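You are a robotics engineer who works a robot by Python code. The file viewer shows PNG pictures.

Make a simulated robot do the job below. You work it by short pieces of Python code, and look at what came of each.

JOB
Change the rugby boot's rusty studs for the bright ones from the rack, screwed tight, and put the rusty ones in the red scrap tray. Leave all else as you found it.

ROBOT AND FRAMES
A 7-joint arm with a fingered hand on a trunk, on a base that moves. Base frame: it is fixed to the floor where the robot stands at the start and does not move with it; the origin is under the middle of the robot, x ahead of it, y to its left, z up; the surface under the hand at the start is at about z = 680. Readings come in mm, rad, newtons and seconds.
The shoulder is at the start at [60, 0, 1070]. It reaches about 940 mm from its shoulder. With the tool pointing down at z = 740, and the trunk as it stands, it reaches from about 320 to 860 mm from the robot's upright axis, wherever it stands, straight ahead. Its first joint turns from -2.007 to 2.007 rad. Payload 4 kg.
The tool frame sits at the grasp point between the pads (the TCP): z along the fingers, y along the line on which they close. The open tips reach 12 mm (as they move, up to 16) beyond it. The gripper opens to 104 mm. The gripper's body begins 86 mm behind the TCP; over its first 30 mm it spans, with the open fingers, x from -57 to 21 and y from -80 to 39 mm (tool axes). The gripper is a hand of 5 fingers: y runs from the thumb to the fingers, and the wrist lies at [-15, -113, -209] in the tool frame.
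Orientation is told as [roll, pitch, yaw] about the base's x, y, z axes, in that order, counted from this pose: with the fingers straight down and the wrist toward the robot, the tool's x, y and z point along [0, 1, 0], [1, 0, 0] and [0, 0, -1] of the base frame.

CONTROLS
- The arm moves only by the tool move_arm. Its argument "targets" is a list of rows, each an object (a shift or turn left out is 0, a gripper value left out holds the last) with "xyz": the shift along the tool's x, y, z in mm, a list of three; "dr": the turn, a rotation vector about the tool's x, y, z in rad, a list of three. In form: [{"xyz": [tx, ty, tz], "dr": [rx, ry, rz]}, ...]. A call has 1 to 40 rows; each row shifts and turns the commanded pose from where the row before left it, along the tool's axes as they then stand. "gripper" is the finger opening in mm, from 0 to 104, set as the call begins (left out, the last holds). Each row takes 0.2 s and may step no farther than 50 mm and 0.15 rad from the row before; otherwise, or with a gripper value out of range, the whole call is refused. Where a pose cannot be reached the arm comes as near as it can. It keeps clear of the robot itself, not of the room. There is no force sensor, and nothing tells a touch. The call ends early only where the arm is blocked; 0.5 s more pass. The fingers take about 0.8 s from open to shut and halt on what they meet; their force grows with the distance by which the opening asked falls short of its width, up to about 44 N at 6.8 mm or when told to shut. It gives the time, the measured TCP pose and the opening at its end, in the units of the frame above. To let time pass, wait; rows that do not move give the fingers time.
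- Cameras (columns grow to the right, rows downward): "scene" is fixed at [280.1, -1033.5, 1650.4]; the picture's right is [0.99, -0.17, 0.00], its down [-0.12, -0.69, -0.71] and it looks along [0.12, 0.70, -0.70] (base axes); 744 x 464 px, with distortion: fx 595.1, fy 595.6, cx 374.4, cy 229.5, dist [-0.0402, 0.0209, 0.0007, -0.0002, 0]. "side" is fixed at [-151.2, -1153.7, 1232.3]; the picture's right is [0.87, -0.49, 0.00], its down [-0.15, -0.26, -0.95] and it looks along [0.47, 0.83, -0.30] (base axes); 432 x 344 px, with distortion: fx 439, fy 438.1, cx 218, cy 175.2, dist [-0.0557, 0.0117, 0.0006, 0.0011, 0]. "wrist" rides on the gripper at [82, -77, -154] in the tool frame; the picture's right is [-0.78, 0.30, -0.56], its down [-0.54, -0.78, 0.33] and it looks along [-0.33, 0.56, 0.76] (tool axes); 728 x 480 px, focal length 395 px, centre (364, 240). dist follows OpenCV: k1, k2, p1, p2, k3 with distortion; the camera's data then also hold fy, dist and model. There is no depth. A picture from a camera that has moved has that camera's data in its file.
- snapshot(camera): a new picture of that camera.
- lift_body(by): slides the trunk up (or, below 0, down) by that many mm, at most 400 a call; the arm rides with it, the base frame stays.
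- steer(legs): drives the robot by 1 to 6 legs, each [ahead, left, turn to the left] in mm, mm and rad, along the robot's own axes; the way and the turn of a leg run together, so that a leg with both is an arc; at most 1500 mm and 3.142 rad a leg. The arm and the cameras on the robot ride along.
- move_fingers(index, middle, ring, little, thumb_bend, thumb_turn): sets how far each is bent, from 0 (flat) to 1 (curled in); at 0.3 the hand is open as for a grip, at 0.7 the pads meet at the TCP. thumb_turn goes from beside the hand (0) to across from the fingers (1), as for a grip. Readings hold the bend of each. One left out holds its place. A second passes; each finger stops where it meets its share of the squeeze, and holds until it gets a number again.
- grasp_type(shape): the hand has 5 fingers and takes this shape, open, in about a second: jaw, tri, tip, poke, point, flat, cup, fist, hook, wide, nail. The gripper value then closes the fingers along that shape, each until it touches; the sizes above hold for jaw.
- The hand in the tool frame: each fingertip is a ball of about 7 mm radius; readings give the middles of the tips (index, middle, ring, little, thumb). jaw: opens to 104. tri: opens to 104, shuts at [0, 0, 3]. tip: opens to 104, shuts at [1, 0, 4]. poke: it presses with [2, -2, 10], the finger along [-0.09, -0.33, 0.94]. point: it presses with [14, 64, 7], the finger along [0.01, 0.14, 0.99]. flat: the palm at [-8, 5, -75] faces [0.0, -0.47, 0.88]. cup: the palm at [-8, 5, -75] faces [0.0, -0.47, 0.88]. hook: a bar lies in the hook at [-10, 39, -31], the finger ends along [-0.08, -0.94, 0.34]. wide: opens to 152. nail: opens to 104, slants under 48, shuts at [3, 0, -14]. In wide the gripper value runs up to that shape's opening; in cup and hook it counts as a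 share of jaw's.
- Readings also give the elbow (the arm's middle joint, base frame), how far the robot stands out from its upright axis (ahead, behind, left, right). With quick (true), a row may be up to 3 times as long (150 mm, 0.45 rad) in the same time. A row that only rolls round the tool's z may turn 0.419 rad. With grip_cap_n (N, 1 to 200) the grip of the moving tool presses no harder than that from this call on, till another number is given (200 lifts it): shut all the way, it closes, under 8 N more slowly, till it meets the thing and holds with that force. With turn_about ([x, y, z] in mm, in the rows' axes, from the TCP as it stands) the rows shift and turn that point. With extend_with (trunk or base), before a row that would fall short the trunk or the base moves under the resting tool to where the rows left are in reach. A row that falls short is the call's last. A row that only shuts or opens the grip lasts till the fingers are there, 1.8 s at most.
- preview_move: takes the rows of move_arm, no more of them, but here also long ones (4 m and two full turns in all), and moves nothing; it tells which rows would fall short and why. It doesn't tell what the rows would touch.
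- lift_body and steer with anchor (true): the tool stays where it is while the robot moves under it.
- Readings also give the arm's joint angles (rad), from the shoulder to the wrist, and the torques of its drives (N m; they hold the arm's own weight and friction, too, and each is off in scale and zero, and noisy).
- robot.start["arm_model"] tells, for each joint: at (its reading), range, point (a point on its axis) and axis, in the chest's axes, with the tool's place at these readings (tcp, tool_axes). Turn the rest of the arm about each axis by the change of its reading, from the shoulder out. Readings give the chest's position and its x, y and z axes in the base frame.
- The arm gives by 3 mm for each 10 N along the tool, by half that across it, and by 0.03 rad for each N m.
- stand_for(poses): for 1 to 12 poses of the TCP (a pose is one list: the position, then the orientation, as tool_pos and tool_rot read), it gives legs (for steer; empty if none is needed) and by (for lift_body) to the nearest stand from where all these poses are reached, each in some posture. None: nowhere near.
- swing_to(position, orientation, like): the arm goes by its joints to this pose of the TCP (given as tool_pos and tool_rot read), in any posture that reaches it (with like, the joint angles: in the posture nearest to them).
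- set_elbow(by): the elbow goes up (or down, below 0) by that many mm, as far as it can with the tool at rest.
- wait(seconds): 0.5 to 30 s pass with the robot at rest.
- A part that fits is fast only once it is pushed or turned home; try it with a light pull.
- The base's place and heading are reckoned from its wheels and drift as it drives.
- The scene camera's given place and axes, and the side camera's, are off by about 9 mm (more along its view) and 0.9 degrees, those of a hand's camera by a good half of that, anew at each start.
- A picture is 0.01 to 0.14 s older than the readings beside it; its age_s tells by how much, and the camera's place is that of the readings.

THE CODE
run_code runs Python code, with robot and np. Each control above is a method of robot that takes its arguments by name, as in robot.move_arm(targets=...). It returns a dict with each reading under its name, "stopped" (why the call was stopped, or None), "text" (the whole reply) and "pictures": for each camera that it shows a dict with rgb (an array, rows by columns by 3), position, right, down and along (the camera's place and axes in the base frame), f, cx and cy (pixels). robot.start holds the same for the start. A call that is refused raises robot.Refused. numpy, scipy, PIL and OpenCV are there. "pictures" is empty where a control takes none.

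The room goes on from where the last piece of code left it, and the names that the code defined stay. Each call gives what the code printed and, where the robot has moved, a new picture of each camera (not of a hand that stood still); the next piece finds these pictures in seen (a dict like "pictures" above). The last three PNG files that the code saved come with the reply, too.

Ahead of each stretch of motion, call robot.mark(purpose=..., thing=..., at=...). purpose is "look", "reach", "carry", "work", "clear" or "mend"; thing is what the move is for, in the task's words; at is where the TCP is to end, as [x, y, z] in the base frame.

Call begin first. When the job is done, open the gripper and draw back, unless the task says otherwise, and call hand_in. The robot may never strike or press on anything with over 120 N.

Request:
begin()

```text
The code runs in /workdir/runs/start0.
clock: 0.0
tool_pos: [414.2, -242.5, 1036.3]
tool_rot: [-0.001, 0.001, -0.001]
gripper_width: 103.7
shape: jaw
bend: [0.3, 0.3, 0.3, 0.3, 0.3, 0.97]
fingertips: [[5.4, 58.4, 2.7], [-10.6, 59.0, 4.2], [-27.7, 59.1, 0.2], [-42.4, 56.9, -18.7], [0.0, -59.1, 2.1]]
joint angles: [1.025, 0.138, 0.222, 1.948, 0.684, 0.707, -1.264]
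joint torques: [-0.64, -9.78, 0.28, -7.53, 0.56, -0.27, -0.01]
elbow: [82.9, -42.1, 1415.7]
trunk travel left (down, up): [-650.0, 340.0]
robot x, y, heading: [1.1, 0.8, -0.001]
stands out: [490.0, 276.0, 276.0, 313.0]
chest position: [0.3, 0.2, 1069.8]
chest axes: [[1.0, 0.0, -0.0007], [0.0, 1.0, 0.0001], [0.0007, -0.0001, 1.0]]
at 0 s; pictures: scene, wrist, side
```

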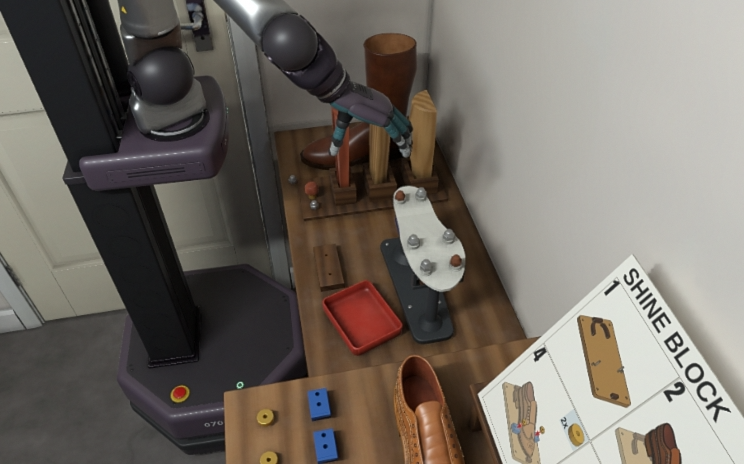

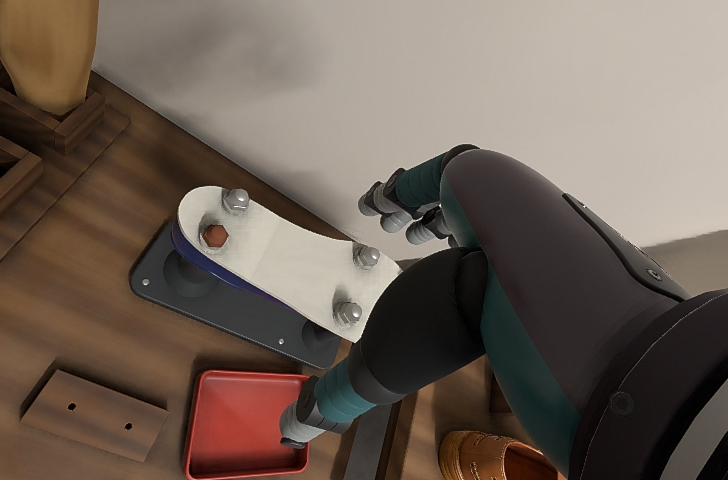

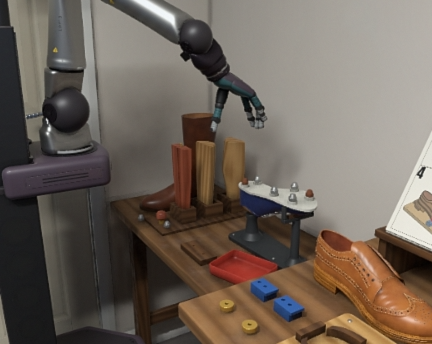

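```python
from PIL import Image
import cv2
print(robot.start.keys())
for k,v in robot.start['pictures'].items():
    print(k,{a:(b if a!='rgb' else b.shape) for a,b in v.items()})
print(robot.start['arm_model'])
def crop(p,box,s,name):
    im=Image.fromarray(p['rgb']).crop(box); im=im.resize((int(im.width*s),int(im.height*s)),Image.BICUBIC); im.save(name)
P=robot.start['pictures']
crop(P['scene'],(270,130,490,370),4.5,'a.png')
crop(P['side'],(110,130,340,300),5,'b.png')
crop(P['wrist'],(0,150,420,480),2.8,'c.png')
```

```text
dict_keys(['stopped', 'text', 'clock', 'tool_pos', 'tool_rot', 'gripper_width', 'shape', 'bend', 'fingertips', 'joint angles', 'joint torques', 'elbow', 'trunk travel left (down, up)', 'robot x, y, heading', 'stands out', 'chest position', 'chest axes', 'pictures', 'arm_model'])
scene {'position': array([  280.1, -1033.5,  1650.4]), 'right': array([ 0.9863, -0.165 ,  0.    ]), 'down': array([-0.116 , -0.6932, -0.7114]), 'along': array([ 0.1174,  0.7017, -0.7028]), 'f': 595.1, 'cx': 374.4, 'cy': 229.5, 'fy': 595.6, 'dist': array([-0.0402,  0.0209,  0.0007, -0.0002,  0.    ]), 'model': 'radial', 'age_s': 0.021, 'rgb': (464, 744, 3)}
wrist {'position': array([ 337.3, -160.5, 1190.6]), 'right': array([ 0.2957, -0.7762,  0.5568]), 'down': array([-0.7785, -0.5337, -0.3306]), 'along': array([ 0.5537, -0.3356, -0.762 ]), 'f': 394.7, 'cx': 364.0, 'cy': 240.0, 'age_s': 0.017, 'rgb': (480, 728, 3)}
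side {'position': array([ -151.2, -1153.7,  1232.3]), 'right': array([ 0.8707, -0.4919,  0.    ]), 'down': array([-0.1486, -0.263 , -0.9533]), 'along': array([ 0.4689,  0.83  , -0.3021]), 'f': 439.0, 'cx': 218.0, 'cy': 175.2, 'fy': 438.1, 'dist': array([-0.0557,  0.0117,  0.0006,  0.0011,  0.    ]), 'model': 'radial', 'age_s': 0.027, 'rgb': (344, 432, 3)}
{'at': [1.02468, 0.13788, 0.22096, 1.94814, 0.68365, 0.70599, -1.26414], 'range': [[-1.95477, 1.95477], [-0.31416, 2.70526], [-2.56563, 2.56563], [0.03491, 2.6529], [-2.86234, 2.86234], [-2.00713, 2.00713], [-3.00197, 3.00197]], 'point': [[59.4, 0.1, -99.8], [59.3, 0.1, 0.2], [66.7, -12.3, 104.2], [84.0, -41.0, 346.8], [152.9, -110.3, 292.1], [299.2, -257.5, 175.6], [341.4, -257.5, 119.7]], 'axis': [[0.0007, -0.0001, -1.0], [0.8546, 0.5194, 0.0005], [0.0707, -0.1174, 0.9906], [0.721, 0.6923, 0.0306], [0.6148, -0.6186, -0.4893], [0.761, 0.3021, 0.5742], [0.6024, -0.0001, -0.7982]], 'slides': [False, False, False, False, False, False, False], 'tcp': [412.8, -242.6, -33.5], 'tool_axes': [[-0.0001, 1.0, -0.0003], [1.0, 0.0001, 0.0007], [0.0007, -0.0003, -1.0]]}
at 0 s; pictures: a.png, b.png, c.png
```

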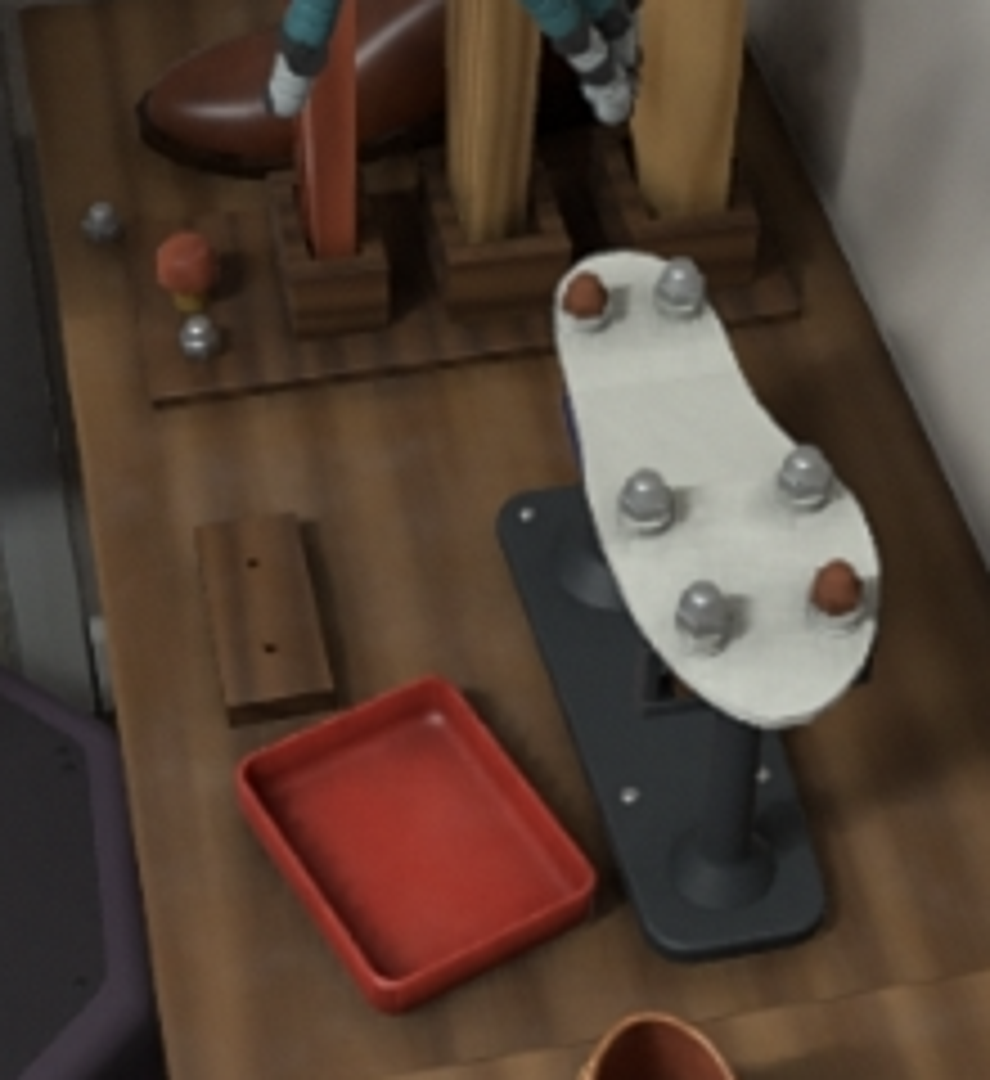

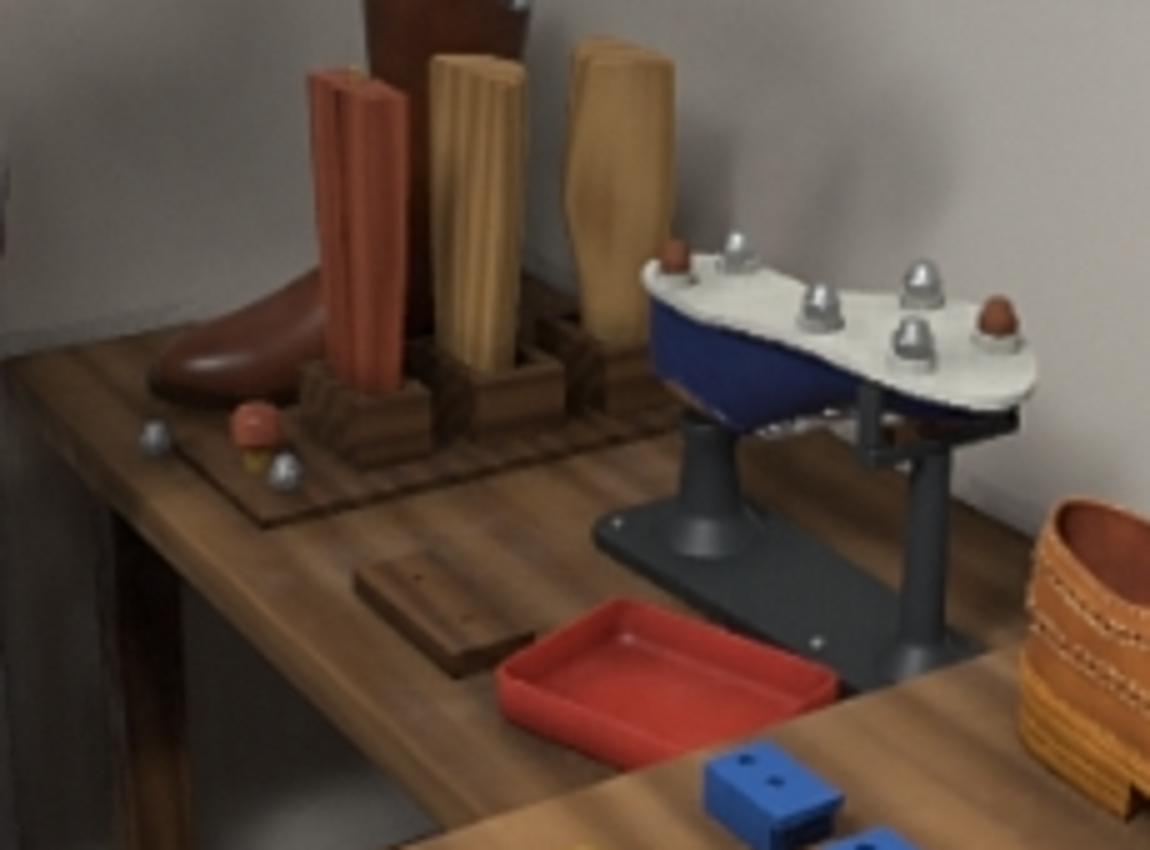

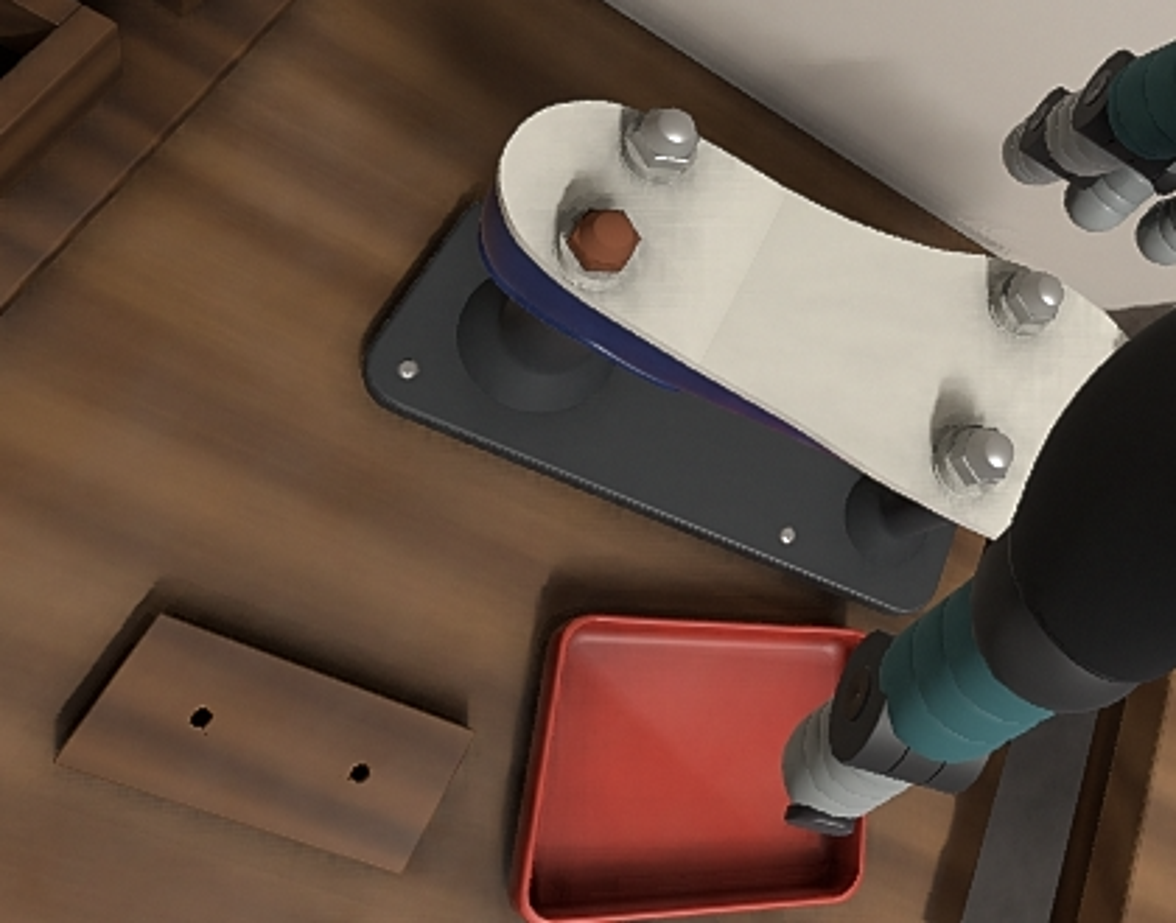

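```python
from scipy.spatial.transform import Rotation as Rot
def avg(cam,n=6):
    ps=[robot.snapshot(camera=cam)['pictures'][cam] for i in range(n)]
    p=dict(ps[0]); p['rgb']=np.mean([q['rgb'].astype(float) for q in ps],0).round().astype(np.uint8); return p
def ray(p,u,v):
    K=np.array([[p['f'],0,p['cx']],[0,p.get('fy',p['f']),p['cy']],[0,0,1]])
    d=np.array(p.get('dist',np.zeros(5)),float)
    x,y=cv2.undistortPoints(np.array([[[u,v]]],float),K,d)[0,0]
    r=x*p['right']+y*p['down']+p['along']; return p['position'],r/np.linalg.norm(r)
def proj(p,X):
    X=np.atleast_2d(np.array(X,float))-p['position']
    C=np.stack([X@p['right'],X@p['down'],X@p['along']],1)
    K=np.array([[p['f'],0,p['cx']],[0,p.get('fy',p['f']),p['cy']],[0,0,1]])
    return cv2.projectPoints(C,np.zeros(3),np.zeros(3),K,np.array(p.get('dist',np.zeros(5)),float))[0][:,0]
def tri(*obs):
    A=np.zeros((3,3));b=np.zeros(3);rs=[]
    for p,u,v in obs:
        o,d=ray(p,u,v);M=np.eye(3)-np.outer(d,d);A+=M;b+=M@o;rs.append((o,M))
    X=np.linalg.solve(A,b);return X.round(1),[round(float(np.linalg.norm(M@(X-o))),1) for o,M in rs]
def onz(p,u,v,z):
    o,d=ray(p,u,v);return (o+d*(z-o[2])/d[2]).round(1)
S=avg('scene',10);D=avg('side',10);W=avg('wrist',6)
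S0,D0,W0=S,D,W
crop(S,(280,160,350,230),14,'a.png')
crop(D,(130,195,190,245),16,'b.png')
crop(W,(170,170,400,350),5,'c.png')
```

```text
at 0 s; pictures: a.png, b.png, c.png
```

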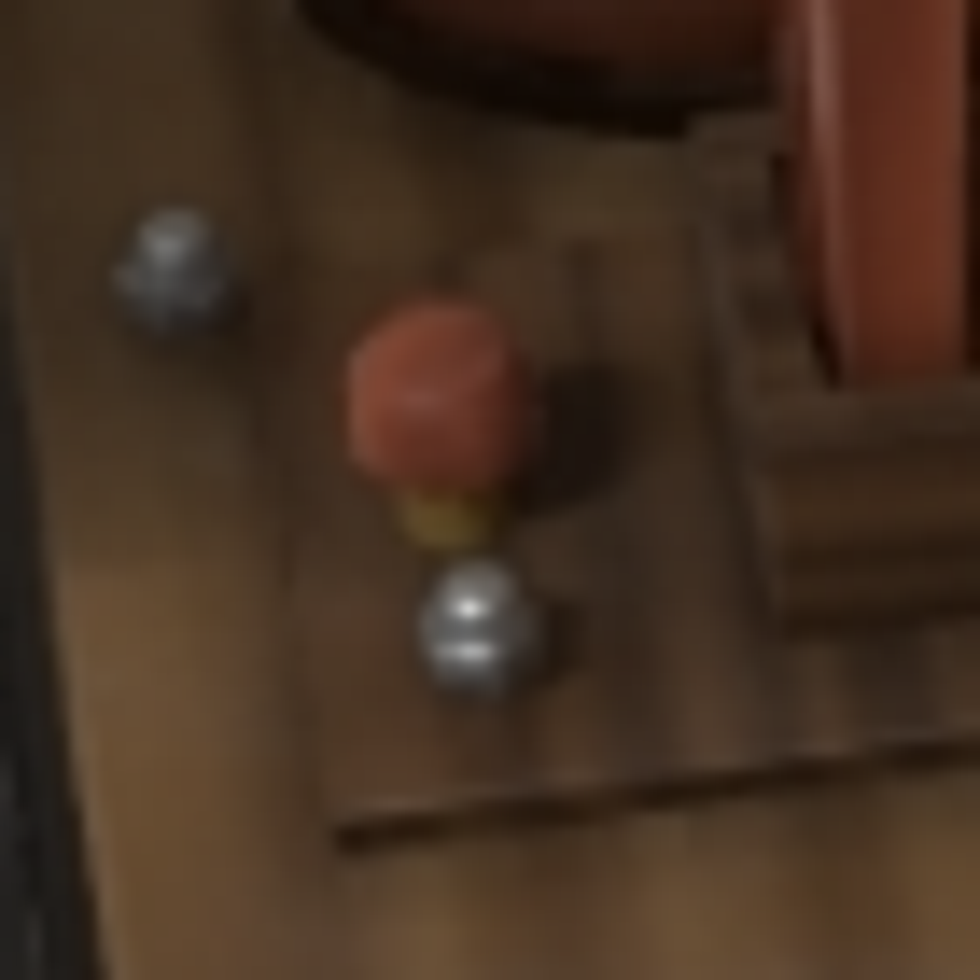

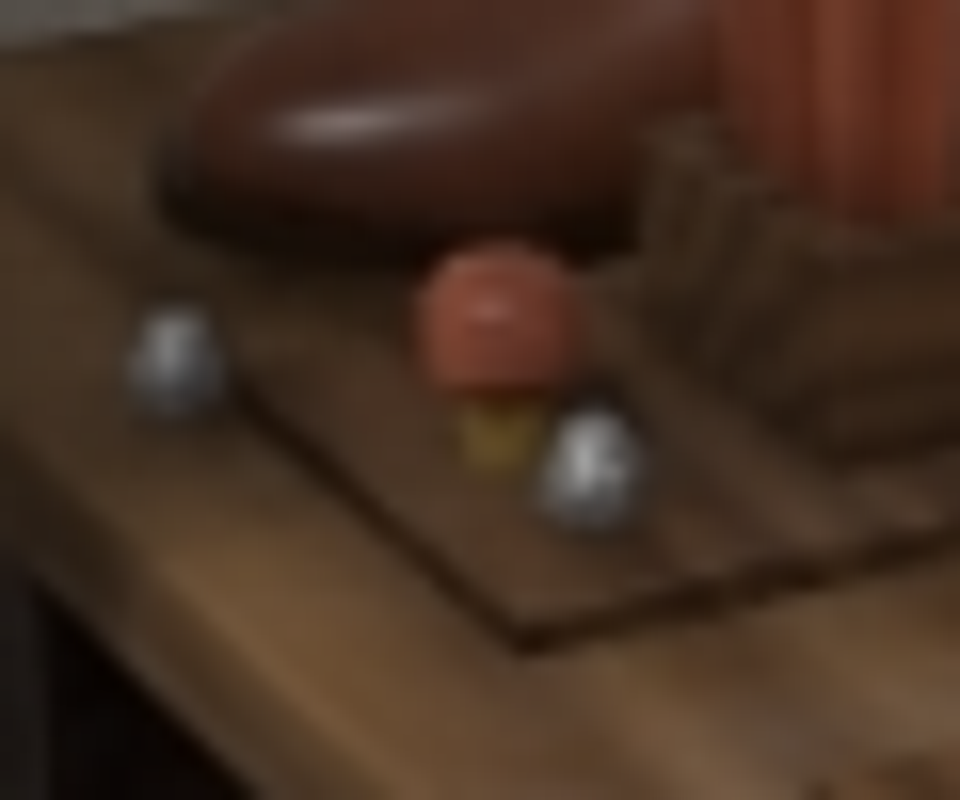

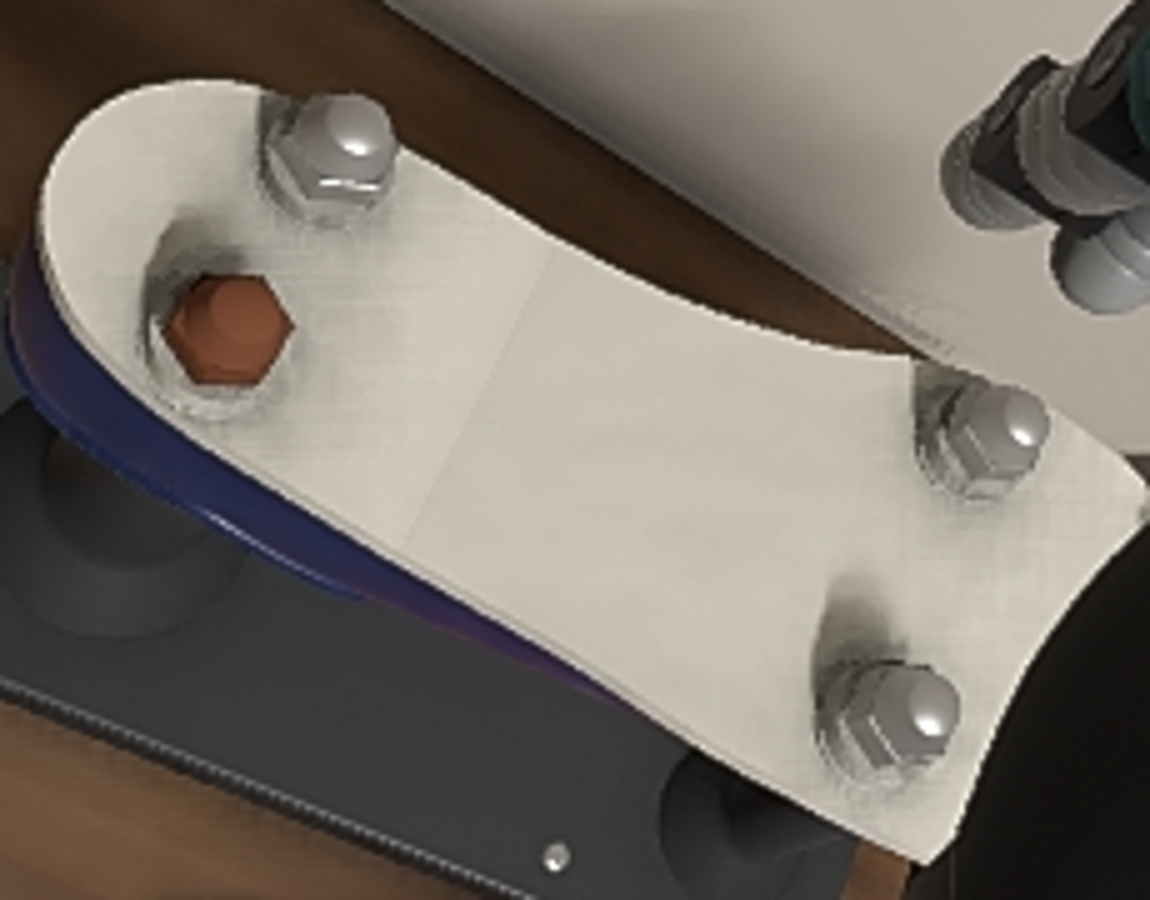

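```python
def sc(u,v): return (270+u/4.5-0.5,130+v/4.5-0.5)
def sd(u,v): return (110+u/5-0.5,130+v/5-0.5)
def wr(u,v): return (u/2.8-0.5,150+v/2.8-0.5)
print('brightA',tri((S,280+175/14-.5,160+272/14-.5),(D,130+175/16-.5,195+362/16-.5)))
print('brightB',tri((S,280+477/14-.5,160+630/14-.5),(D,130+590/16-.5,195+470/16-.5)))
print('knob',tri((S,280+440/14-.5,160+395/14-.5),(D,130+497/16-.5,195+320/16-.5)))
print('board corner',tri((S,280+335/14-.5,160+835/14-.5),(D,130+522/16-.5,195+640/16-.5)))
pts={'r1':((585,295),(675,257),(604,240)),'h2':((681,283),(737,248),(664,142)),'m1':((647,497),(821,303),(978,458)),'m2':((805,473),(922,281),(1030,298)),
'hole1':((252,563),(417,577),(201,717)),'hole2':((270,648),(465,618),(360,773)),'screw1':((526,514),(618,523),(408,369)),'screw2':((630,795),(817,641),(787,536))}
for k,(a,b,c) in pts.items():
    print(k,tri((S,*sc(*a)),(D,*sd(*b))),tri((S,*sc(*a)),(W,*wr(*c))),tri((S,*sc(*a)),(D,*sd(*b)),(W,*wr(*c))))
print('f1',tri((S,*sc(704,610)),(D,*sd(912,340))))
print('r2',tri((S,*sc(836,587)),(D,*sd(997,316))))
for uv in [(240,770),(438,678),(595,880),(392,990)]: print('tray',onz(S,*sc(*uv),705))
```

```text
brightA (array([274.8, 144.8, 670.7]), [14.0, 14.0])
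brightB (array([319. ,  28.1, 681.3]), [13.2, 13.2])
knob (array([318. ,  71.6, 697.5]), [13.4, 13.4])
board corner (array([291.3,  -0.9, 663.6]), [13.9, 13.9])
r1 (array([ 487. , -156.2,  847.7]), [12.1, 12.1]) (array([ 478.1, -173. ,  878.2]), [4.6, 4.6]) (array([ 485.1, -169.6,  856.9]), [14.3, 12.3, 7.9])
h2 (array([ 532.3, -151.8,  844.5]), [12.1, 12.1]) (array([ 519.5, -171.8,  877.2]), [2.6, 2.6]) (array([ 527.9, -168.3,  855.7]), [14.2, 12.9, 7.3])
m1 (array([ 483. , -300. ,  864.4]), [11.2, 11.2]) (array([ 476.4, -306.2,  886.1]), [4.1, 4.1]) (array([ 481.3, -309.1,  872. ]), [12.6, 11.5, 6.2])
m2 (array([ 550.2, -297.2,  864. ]), [11.4, 11.4]) (array([ 540.8, -303.9,  886.6]), [3.0, 3.0]) (array([ 547.3, -306.7,  872.3]), [12.5, 12.1, 6.1])
hole1 (array([ 329.5, -137.2,  678. ]), [13.0, 13.0]) (array([ 330.3, -154.2,  710.8]), [9.9, 9.9]) (array([ 331.2, -149.7,  686.2]), [17.1, 10.8, 10.2])
hole2 (array([ 331.8, -191.9,  676.3]), [12.6, 12.6]) (array([ 332.2, -207.4,  708.8]), [9.3, 9.3]) (array([ 332.9, -205.2,  685.9]), [16.5, 11.0, 10.0])
screw1 (array([ 469.4, -123.8,  674. ]), [13.8, 13.8]) (array([ 462.4, -144.6,  714.7]), [7.4, 7.4]) (array([ 468.8, -138.4,  685.2]), [17.2, 12.9, 10.2])
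screw2 (array([ 483.1, -306.9,  675.6]), [12.4, 12.4]) (array([ 477.5, -315.3,  706.1]), [6.3, 6.3]) (array([ 482.1, -317.3,  685.9]), [14.9, 12.1, 8.5])
f1 (array([ 492.2, -362.3,  862.5]), [10.9, 10.9])
r2 (array([ 545.6, -361.9,  865.4]), [11.2, 11.2])
tray [ 301.7 -273.6  705. ]
tray [ 397.7 -234.9  705. ]
tray [ 446.8 -359.1  705. ]
tray [ 352.1 -400.3  705. ]
at 0 s; pictures: none, as the robot has not moved
```

```python
from PIL import ImageDraw
R0=np.array([[0,1,0],[1,0,0],[0,0,-1]],float).T
def Rtool(rpy): return Rot.from_euler('xyz',rpy).as_matrix()@R0
def tips(r): return np.array(r['tool_pos'])+np.array(r['fingertips'])@Rtool(r['tool_rot']).T
def crop2(p,box,s,name,pts=None,gain=1.0,grid=0):
    a=np.clip(p['rgb'].astype(float)*gain,0,255).astype(np.uint8)
    im=Image.fromarray(a).crop(box); im=im.resize((int(im.width*s),int(im.height*s)),Image.BICUBIC)
    d=ImageDraw.Draw(im)
    if pts is not None:
        for u,v in pts:
            x=(u+.5-box[0])*s;y=(v+.5-box[1])*s
            d.line([x-5,y,x+5,y],fill=(0,255,0));d.line([x,y-5,x,y+5],fill=(0,255,0))
    im.save(name)
T=tips(robot.start)
crop2(S,(310,90,430,180),9,'a.png',proj(S,T),1.4)
crop2(D,(190,70,290,150),10,'b.png',proj(D,T),1.4)
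crop2(W,(260,130,500,470),3.4,'c.png',proj(W,T),1.2)
print(proj(S,T),proj(D,T),proj(W,T))
for uv in [(433,130),(525,335),(275,132),(306,375)]: print(onz(S,*uv,680))
```

```text
[[408.64501416 150.06607936]
 [410.89591175 156.41131472]
 [413.18979117 160.71276087]
 [414.30206923 157.15582912]
 [340.66675406 158.627431  ]] [[254.36130891 118.5073621 ]
 [258.11337351 120.06211134]
 [262.10546142 119.55099545]
 [265.05858519 112.90330752]
 [214.92078828 122.81707066]] [[385.60499341 217.61830828]
 [405.40140561 233.19527094]
 [431.57994558 246.54585513]
 [473.19837112 252.78972096]
 [318.13620697 445.7246333 ]]
[669.3 298.8 680. ]
[ 686.5 -405.5  680. ]
[232.6 362.5 680. ]
[ 252.8 -423.8  680. ]
at 0 s; pictures: a.png, b.png, c.png
```

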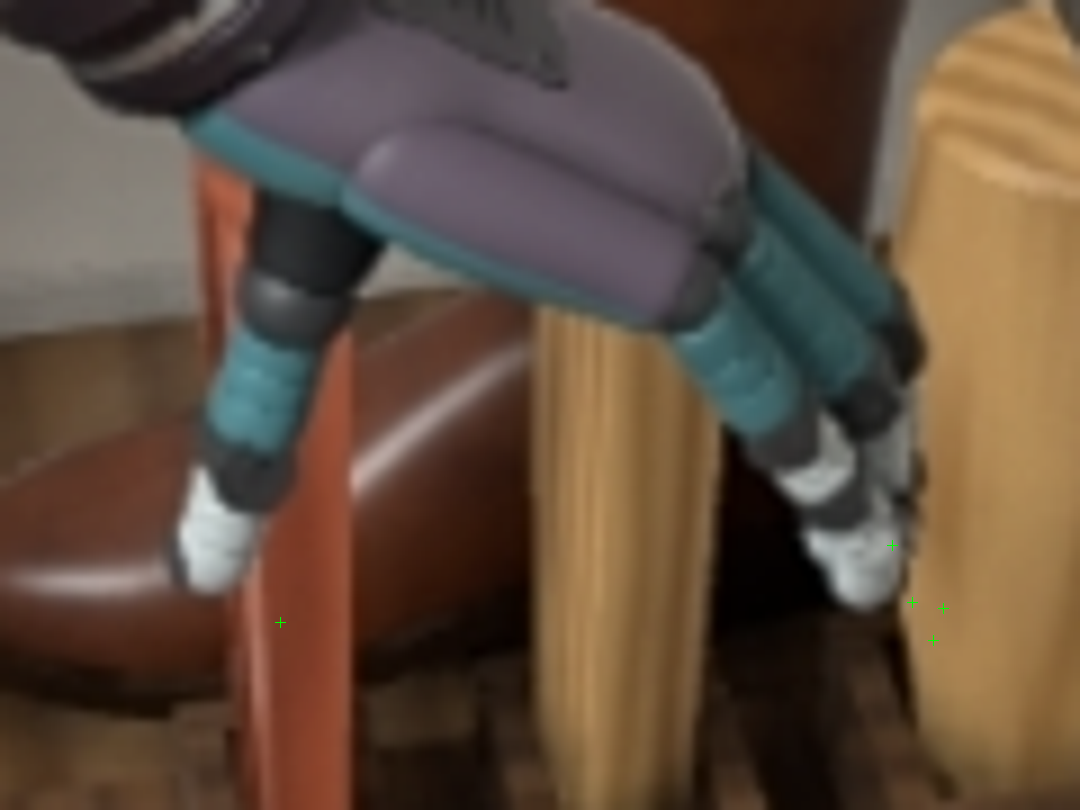

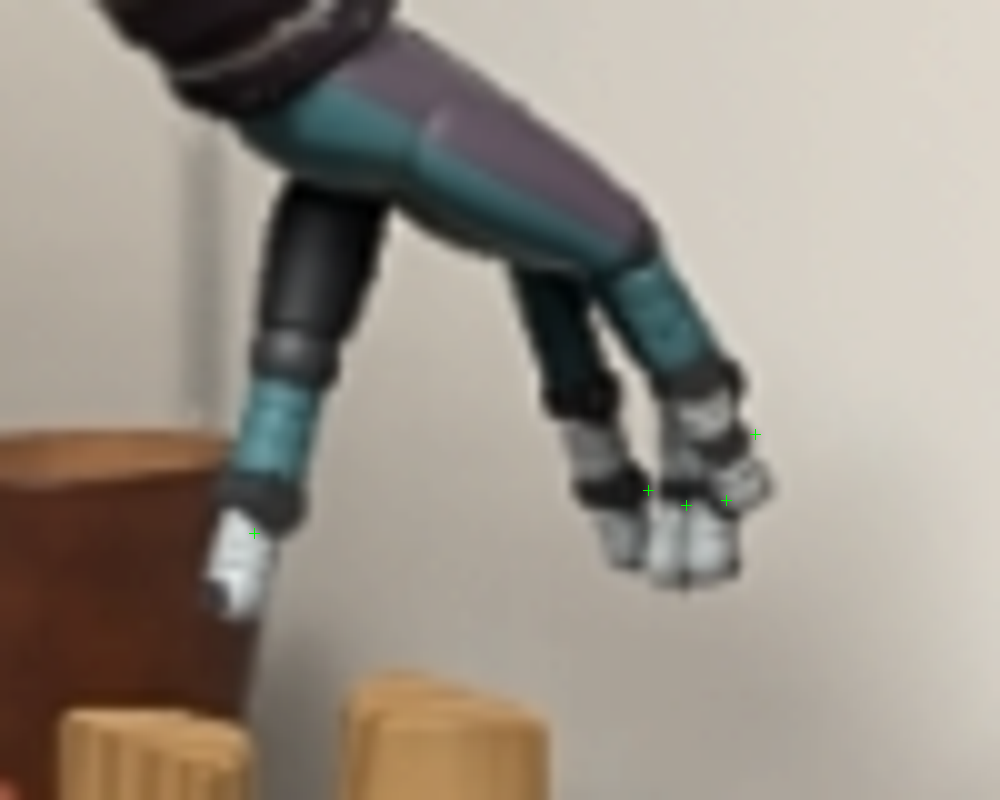

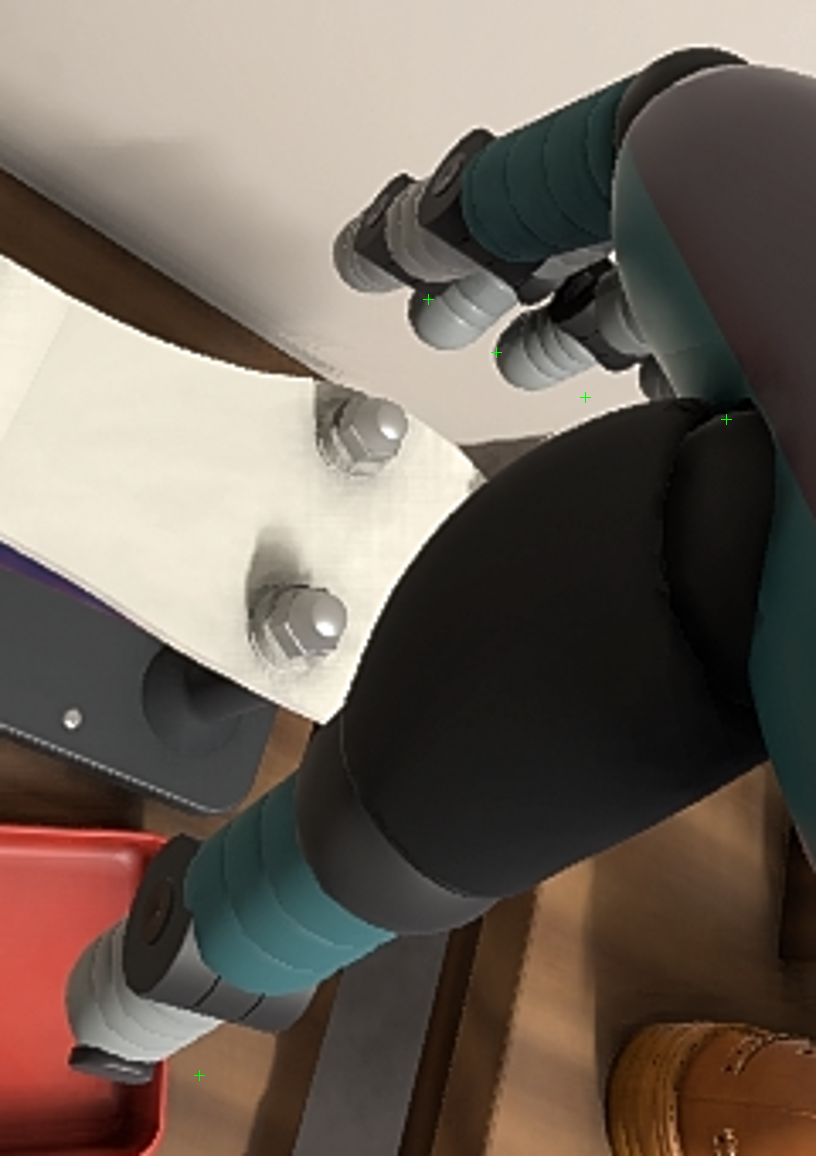

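```python
from scipy.optimize import least_squares
views={}
def addview(name,p,cam,r=None):
    v=dict(p);v['cam']=cam
    if cam=='wrist':
        v['tp']=np.array(r['tool_pos'],float);v['tR']=Rtool(r['tool_rot'])
    views[name]=v
addview('S',S0,'scene');addview('D',D0,'side');addview('W0',W0,'wrist',robot.start)
CAL={'scene':np.zeros(6),'side':np.zeros(6),'wrist':np.zeros(6)}
def cor(p,cam=None,c=None):
    cam=cam or p['cam']; c=CAL[cam] if c is None else c
    A=np.stack([p['right'],p['down'],p['along']],1)
    U,_,Vt=np.linalg.svd(A);A=U@Vt
    q=dict(p);q['position']=p['position']+A@c[:3]
    B=A@Rot.from_rotvec(c[3:]).as_matrix()
    q['right'],q['down'],q['along']=B.T
    return q
obs=[] # (view, landmark name or fixed xyz, u, v, sigma)
def uncrop(box,s,u,v): return (box[0]+u/s-.5,box[1]+v/s-.5)
for i,uv in {0:(370,255),1:(443,316),2:(530,356),4:(124,1012)}.items(): obs.append(('W0',T[i],*uncrop((260,130),3.4,*uv),2 if i<4 else 5))
for i,uv in {4:(213,558),2:(865,578)}.items(): obs.append(('S',T[i],*uncrop((310,90),9,*uv),1))
for i,uv in {4:(238,590),0:(625,543),1:(670,558),2:(712,553),3:(745,485)}.items(): obs.append(('D',T[i],*uncrop((190,70),10,*uv),.8))
for k,(a,b,c) in pts.items():
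    sg=.5 if k[:2] in('ho','sc') else 1
    obs+= [('S',k,*sc(*a),sg),('D',k,*sd(*b),sg),('W0',k,*wr(*c),sg*1.5)]
obs+=[('S','f1',*sc(704,610),1),('D','f1',*sd(912,340),1),('S','r2',*sc(836,587),1),('D','r2',*sd(997,316),1)]
for k,a,b in [('bA',(175,272),(175,362)),('bB',(477,630),(590,470)),('knob',(440,395),(497,320)),('corner',(335,835),(522,640))]:
    obs+=[('S',k,*uncrop((280,160),14,*a),.7),('D',k,*uncrop((130,195),16,*b),.7)]
LM={}
def BA(verbose=True):
    global LM
    names=sorted({o[1] for o in obs if isinstance(o[1],str)})
    X0=[]
    for n in names:
        X0.append(LM[n] if n in LM else tri(*[(cor(views[o[0]]),o[2],o[3]) for o in obs if isinstance(o[1],str) and o[1]==n])[0])
    cams=['scene','side','wrist']
    x0=np.concatenate([CAL[c] for c in cams]+X0)
    def res(x):
        C={c:x[6*i:6*i+6] for i,c in enumerate(cams)}
        L={n:x[18+3*i:21+3*i] for i,n in enumerate(names)}
        V={k:cor(v,c=C[v['cam']]) for k,v in views.items()}
        r=[]
        for vw,l,u,v,s in obs:
            r+=list((proj(V[vw],L[l] if isinstance(l,str) else l)[0]-(u,v))/s)
        for c in cams:
            k=.6 if c=='wrist' else 1
            r+=list(C[c]/(k*np.array([6,6,10,.01,.01,.01])))
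        return np.array(r)
    s=least_squares(res,x0,x_scale=np.r_[np.tile([1,1,1,.002,.002,.002],3),np.ones(len(x0)-18)],loss='soft_l1',f_scale=2)
    for i,c in enumerate(cams): CAL[c]=s.x[6*i:6*i+6]
    LM={n:s.x[18+3*i:21+3*i] for i,n in enumerate(names)}
    sd_=np.sqrt(np.diag(np.linalg.inv(s.jac.T@s.jac)))
    if verbose:
        for c in cams: print(c,CAL[c][:3].round(1),CAL[c][3:].round(4))
        for i,n in enumerate(names): print(n,LM[n].round(1),sd_[18+3*i:21+3*i].round(1))
        r=res(s.x)
        print('big',[(o[0],o[1] if isinstance(o[1],str) else 'tip',(r[2*i:2*i+2]*o[4]).round(1).tolist()) for i,o in enumerate(obs) if np.abs(r[2*i:2*i+2]).max()>1.8])
BA()
AM=robot.start['arm_model']
def fk(q,chest=np.array([0.3,0.2,1069.8])):
    R=np.eye(3);t=np.zeros(3);pts_=[]
    for i in range(7):
        p=np.array(AM['point'][i]);a=np.array(AM['axis'][i]);a=a/np.linalg.norm(a)
        pts_.append(R@p+t+chest)
        Ri=Rot.from_rotvec(a*(q[i]-AM['at'][i])).as_matrix()
        t=t+R@(p-Ri@p);R=R@Ri
    return R@np.array(AM['tcp'])+t+chest,R@np.array(AM['tool_axes']).T,np.array(pts_)
print(fk(robot.start['joint angles']))
Sc=cor(views['S'])
for uv in [(433,130),(525,335),(275,132),(306,375)]: print(onz(Sc,*uv,680))
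crop2(S,(200,0,744,464),2.2,'a.png',None,1.2)
```

```text
scene [ 0.9  2.5 -0.4] [-0.0097  0.0113  0.0018]
side [-0.3 -3.1  6.4] [ 0.0097  0.0045 -0.0012]
wrist [ 9.   5.9 -3.6] [-0.0036 -0.0002 -0.0023]
bA [282.  105.  693.5] [2.8 7.8 6.1]
bB [324.5  -6.9 703.2] [2.5 6.2 5.3]
corner [297.4 -34.5 685.9] [2.5 6.  5.3]
f1 [ 491.8 -382.2  877.5] [2.7 4.1 3.8]
h2 [ 529.7 -181.6  862.5] [2.  1.8 2.6]
hole1 [ 334.4 -164.5  698.1] [1.8 2.2 3.2]
hole2 [ 335.9 -219.3  697.9] [1.8 2.  3.1]
knob [323.6  35.  719.1] [2.6 6.7 5.4]
m1 [ 482.2 -322.   879.4] [1.6 1.6 2.1]
m2 [ 548.1 -319.7  879.5] [1.9 1.7 2.2]
r1 [ 487.1 -182.8  863.8] [1.8 1.7 2.6]
r2 [ 544.  -382.2  880.7] [3.  4.2 3.9]
screw1 [ 470.7 -153.   695.9] [1.9 2.2 3.2]
screw2 [ 483.1 -330.2  696.6] [2.  1.9 2.9]
big []
(array([ 413.28709522, -241.92560542, 1036.33663722]), array([[-1.10307994e-03,  9.99999347e-01,  7.67662984e-04],
       [ 9.99999086e-01,  1.10222200e-03,  8.44139443e-04],
       [ 8.43362183e-04,  7.68623189e-04, -9.99999639e-01]]), array([[ 5.97000000e+01,  3.00000000e-01,  9.70000000e+02],
       [ 5.95999968e+01,  3.00009601e-01,  1.07000000e+03],
       [ 6.70025041e+01, -1.21130474e+01,  1.17399826e+03],
       [ 8.43083719e+01, -4.08435325e+01,  1.41659424e+03],
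       [ 1.53265854e+02, -1.10090748e+02,  1.36189982e+03],
       [ 2.99688014e+02, -2.57178626e+02,  1.24541168e+03],
       [ 3.41891758e+02, -2.57072379e+02,  1.18951461e+03]]))
[681.4 264.2 680. ]
[ 695.1 -425.7  680. ]
[251.5 327.1 680. ]
[ 264.  -441.1  680. ]
at 0 s; pictures: a.png
```

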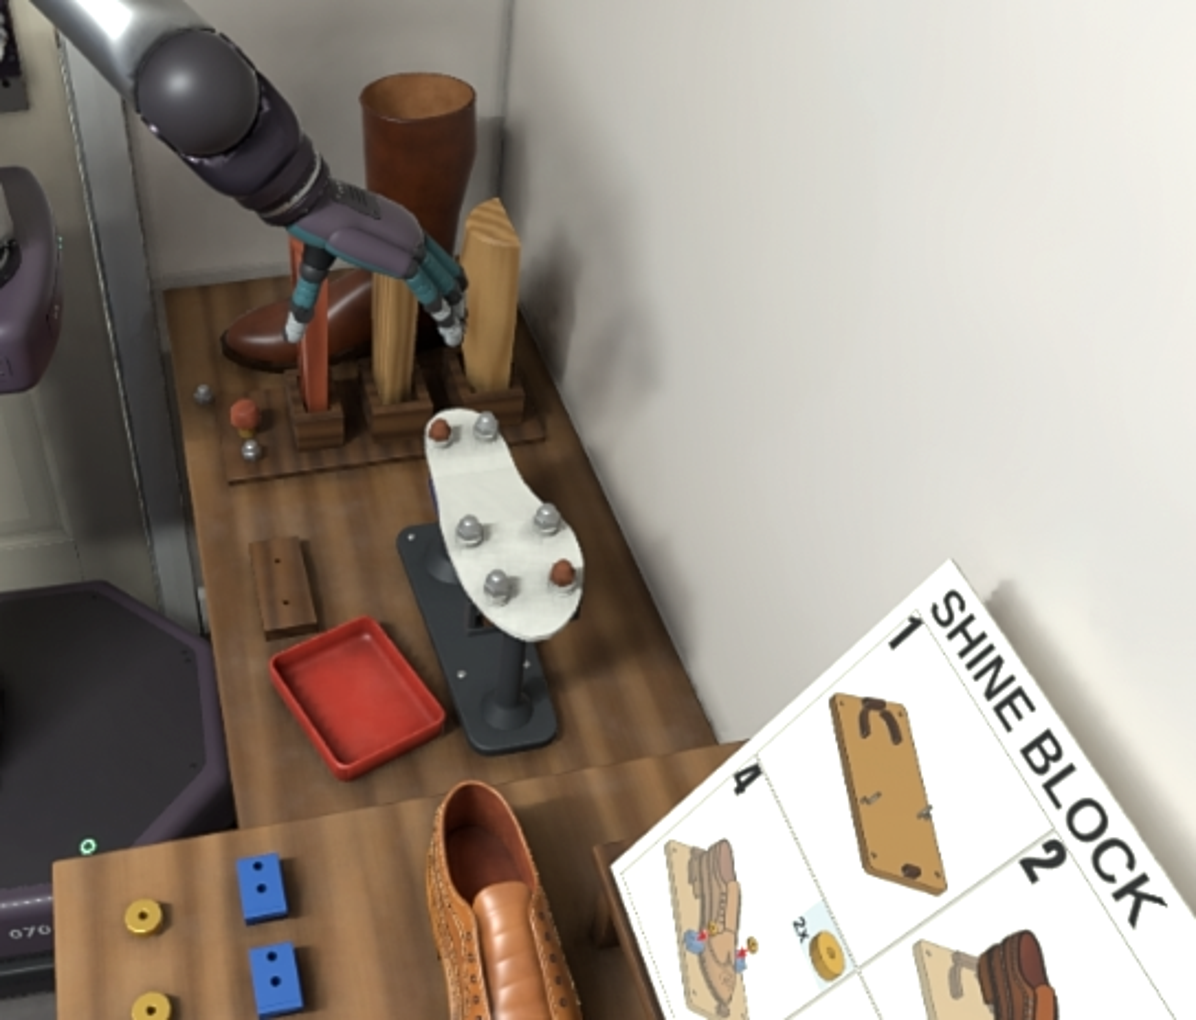

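```python
Wc=cor(views['W0'])
hx=np.array([onz(Wc,*uncrop((170,170),5,*uv),861) for uv in [(163,328),(197,276),(262,274),(295,325),(260,385),(193,384)]])
c=hx.mean(0);print(c,np.linalg.norm(hx-c,axis=1),np.degrees(np.arctan2(*(hx-c)[:,1::-1].T)))
cur=robot.start
def relrow(p0,Ra,p1,Rb):
    return {'xyz':(Ra.T@(np.array(p1)-p0)).tolist(),'dr':Rot.from_matrix(Ra.T@Rb).as_rotvec().tolist()}
def Ry(deg): return Rtool([0,0,np.radians(deg)])
for nm,Pp in [('r1',[487,-183,864]),('r2',[544,-382,881])]:
  for y0,sg in [(0,1),(0,-1)]:
    rows=[relrow(np.array(cur['tool_pos']),Rtool(cur['tool_rot']),Pp,Ry(y0))]+[{'dr':[0,0,-sg*np.radians(10)]}]*20
    r=robot.preview_move(targets=rows);print(nm,sg,r['text'])
print(r.keys())
```

```text
[ 488.48333333 -182.9         861.        ] [11.05849347 10.67615463 12.32316022 11.55235666 11.33506114 12.3837371 ] [ 124.62415508   59.51177985    1.86010226  -51.97276929 -123.05918517
 -179.53732543]
r1 1 would fall short: row 21 (row 21: joint 6, 7 at its end (1 is at the shoulder); short by 1.0 mm and 0.087 rad; another posture of the arm reaches the last pose; with extend_with the robot looks for a place from which the rows are in reach)
fingertips at the last pose, as now bent (base frame): [[434.0, -209.0, 861.0], [427.0, -193.0, 860.0], [421.0, -177.0, 864.0], [418.0, -162.0, 883.0], [542.0, -163.0, 862.0]]
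r1 -1 every row is in reach
fingertips at the last pose, as now bent (base frame): [[430.0, -169.0, 861.0], [435.0, -153.0, 860.0], [440.0, -137.0, 864.0], [447.0, -123.0, 883.0], [542.0, -203.0, 862.0]]
r2 1 would fall short: row 11, 12, 13, 14, 15, 16, 17, 18, 19, 20, 21 (row 11: joint 4, 6 at its end (1 is at the shoulder); short by 2.0 mm and 0.175 rad; another posture of the arm reaches the last pose; with extend_with the robot looks for a place from which the rows are in reach)
fingertips at the last pose, as now bent (base frame): [[491.0, -407.0, 878.0], [484.0, -392.0, 877.0], [479.0, -376.0, 881.0], [475.0, -361.0, 900.0], [599.0, -362.0, 879.0]]
r2 -1 would fall short: row 19, 20, 21 (row 19: joint 6 at its end (1 is at the shoulder); short by 0.0 mm and 0.07 rad; no clear posture reaches the last pose from here; it does with the base 100.0 mm ahead and 0.0 to the left; it does with the tool turned by [-0.175, -0.489, 0.0] rad about the base axes; with extend_with the robot looks for a place from which the rows are in reach)
fingertips at the last pose, as now bent (base frame): [[487.0, -368.0, 878.0], [492.0, -351.0, 877.0], [498.0, -335.0, 881.0], [505.0, -322.0, 900.0], [599.0, -402.0, 879.0]]
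dict_keys(['stopped', 'text', 'would fall short', 'fingertips at the last pose, as now bent (base frame)', 'pictures'])
at 0 s; pictures: scene, wrist, side
```

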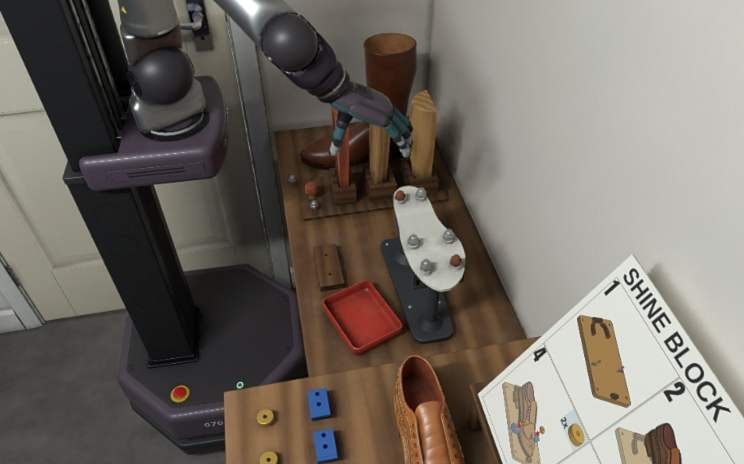

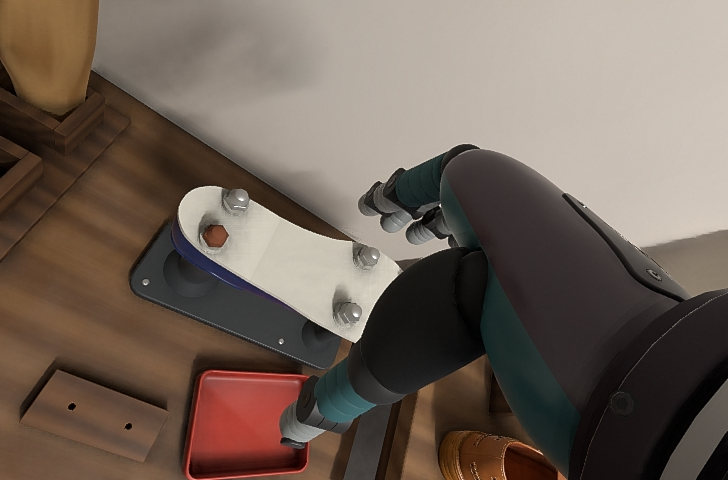

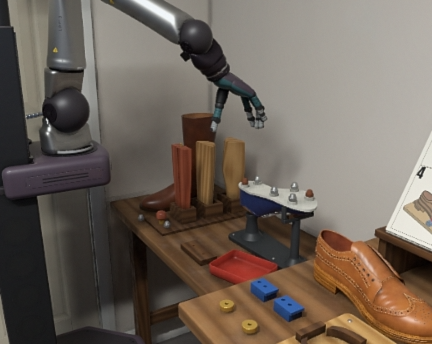

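```python
from scipy.spatial.transform import Slerp
CMD={'p':np.array(robot.start['tool_pos'],float),'R':Ry(0),'yaw':0.0}
LOG=[]
def brief(r):
    print('stopped',r['stopped'],'t',r['clock'],'pos',r['tool_pos'],'rot(deg)',np.degrees(r['tool_rot']).round(1),'w',r['gripper_width'],'| cmd',CMD['p'].round(1),round(CMD['yaw'],1))
    print('  tips',r['fingertips'],'bend',r['bend']);print('  q',r['joint angles'],'tau',r['joint torques'],'elbow',r['elbow'],'chest',r['chest position'])
def path_rows(poses,p0=None,Ra=None):
    p=CMD['p'] if p0 is None else p0;R=CMD['R'] if Ra is None else Ra;rows=[]
    for p1,R1 in poses:
        rows.append(relrow(p,R,p1,R1));p,R=np.array(p1,float),R1
    return rows
def plan(wps,step=35,dang=7.5,ease=True):
    # wps: list of (x,y,z,yaw_deg); piecewise linear, eased at both ends
    Q=np.array([[*CMD['p'],CMD['yaw']]]+[list(w) for w in wps],float)
    L=np.array([max(np.linalg.norm(b[:3]-a[:3])/step,abs(b[3]-a[3])/dang,1e-6) for a,b in zip(Q[:-1],Q[1:])])
    s=np.r_[0,np.cumsum(L)];n=int(np.ceil(s[-1]+(1 if ease and s[-1]>1 else 0)));n=max(n,1)
    w=np.ones(n)
    if ease and n>2: w[0]=w[-1]=.5
    u=np.cumsum(w)/w.sum()*s[-1]
    return np.stack([np.interp(u,s,Q[:,i]) for i in range(4)],1)
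def run(Q,preview=False,**kw):
    global cur
    rows=path_rows([(q[:3],Ry(q[3])) for q in Q])
    if preview:
        r=robot.preview_move(targets=rows);print(r['text']);return r
    r=robot.move_arm(targets=rows,**kw);cur=r
    CMD['p']=np.array(Q[-1][:3],float);CMD['yaw']=float(Q[-1][3]);CMD['R']=Ry(CMD['yaw'])
    LOG.append((dict(CMD),{k:v for k,v in r.items() if k!='pictures'}));brief(r);return r
def go(*wps,step=35,dang=7.5,**kw): return run(plan(wps,step,dang),**kw)
def keep(name,n=3):
    p=avg('wrist',n);addview(name,p,'wrist',cur);views[name]['r']={k:v for k,v in cur.items() if k!='pictures'};views[name]['cmd']=dict(CMD);return views[name]
robot.mark(purpose='reach',thing='rusty stud at the heel',at=[487,-183,862])
cur=robot.grasp_type(shape='tri');brief(cur)
r=go((470,-197,955,-55),gripper=34)
keep('W1')
```

```text
stopped None t 0.9 pos [413.8, -242.4, 1035.9] rot(deg) [-0.1  0.2 -0.1] w 102.1 | cmd [ 414.2 -242.5 1036.3] 0.0
  tips [[9.0, 58.2, 2.5], [-8.7, 58.3, 3.5], [-24.4, -7.4, -50.2], [-35.6, -8.8, -55.9], [0.0, -59.1, 2.1]] bend [0.31, 0.3, 0.92, 0.92, 0.3, 0.97]
  q [1.025, 0.138, 0.222, 1.95, 0.684, 0.705, -1.265] tau [-0.7, -10.11, 0.24, -7.58, 0.49, -0.32, 0.02] elbow [82.9, -42.1, 1415.7] chest [0.3, 0.2, 1069.8]
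stopped None t 4.0 pos [469.6, -197.5, 954.0] rot(deg) [ -0.3  -0.1 -54.8] w 34.7 | cmd [ 470. -197.  955.] -55.0
  tips [[7.5, 24.0, 4.1], [-9.0, 24.2, 3.7], [-25.3, -6.7, -54.9], [-36.2, -8.0, -62.1], [-0.8, -25.1, 2.6]] bend [0.57, 0.57, 0.95, 0.96, 0.56, 1.0]
  q [-0.195, 0.332, -0.599, 2.051, -0.588, 0.33, 1.141] tau [-0.08, -11.09, -1.68, -6.41, -0.19, -0.35, -0.06] elbow [172.1, 25.4, 1398.5] chest [0.7, 0.7, 1069.8]
at 4 s; pictures: scene, wrist, side
```

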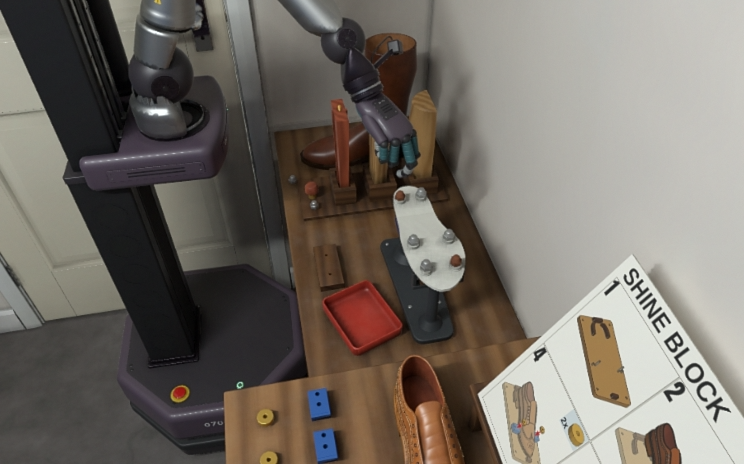

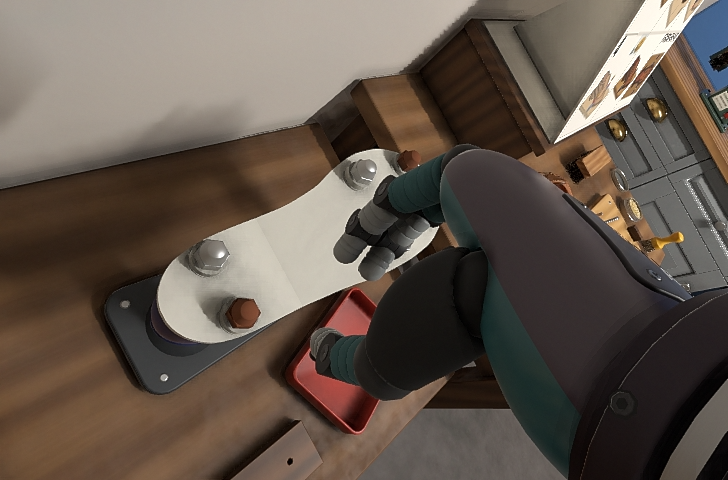

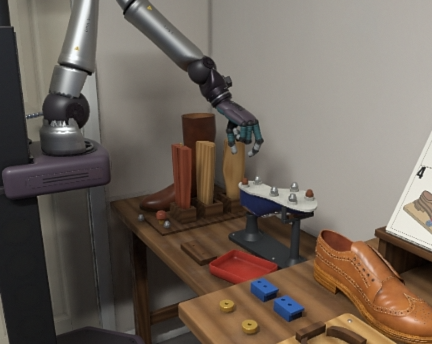

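```python
V=cor(views['W1'])
pp=proj(V,[LM[k] for k in ['r1','h2','m2','r2','screw1','hole1']]);print(pp)
crop2(V,(140,215,290,395),6,'a.png',pp,1.2)
crop2(V,(290,135,440,385),4.5,'b.png',np.r_[pp,proj(V,tips(cur))],1.3)
crop2(views['W0'],(185,175,265,265),11,'c.png',None,1.2)
```

```text
[[246.36130439 311.74697467]
 [214.48690299 253.85926952]
 [363.82090011 170.78670057]
 [412.46873235 159.91343814]
 [164.3021632  376.75951778]
 [242.98873058 504.31067942]]
at 4 s; pictures: a.png, b.png, c.png
```

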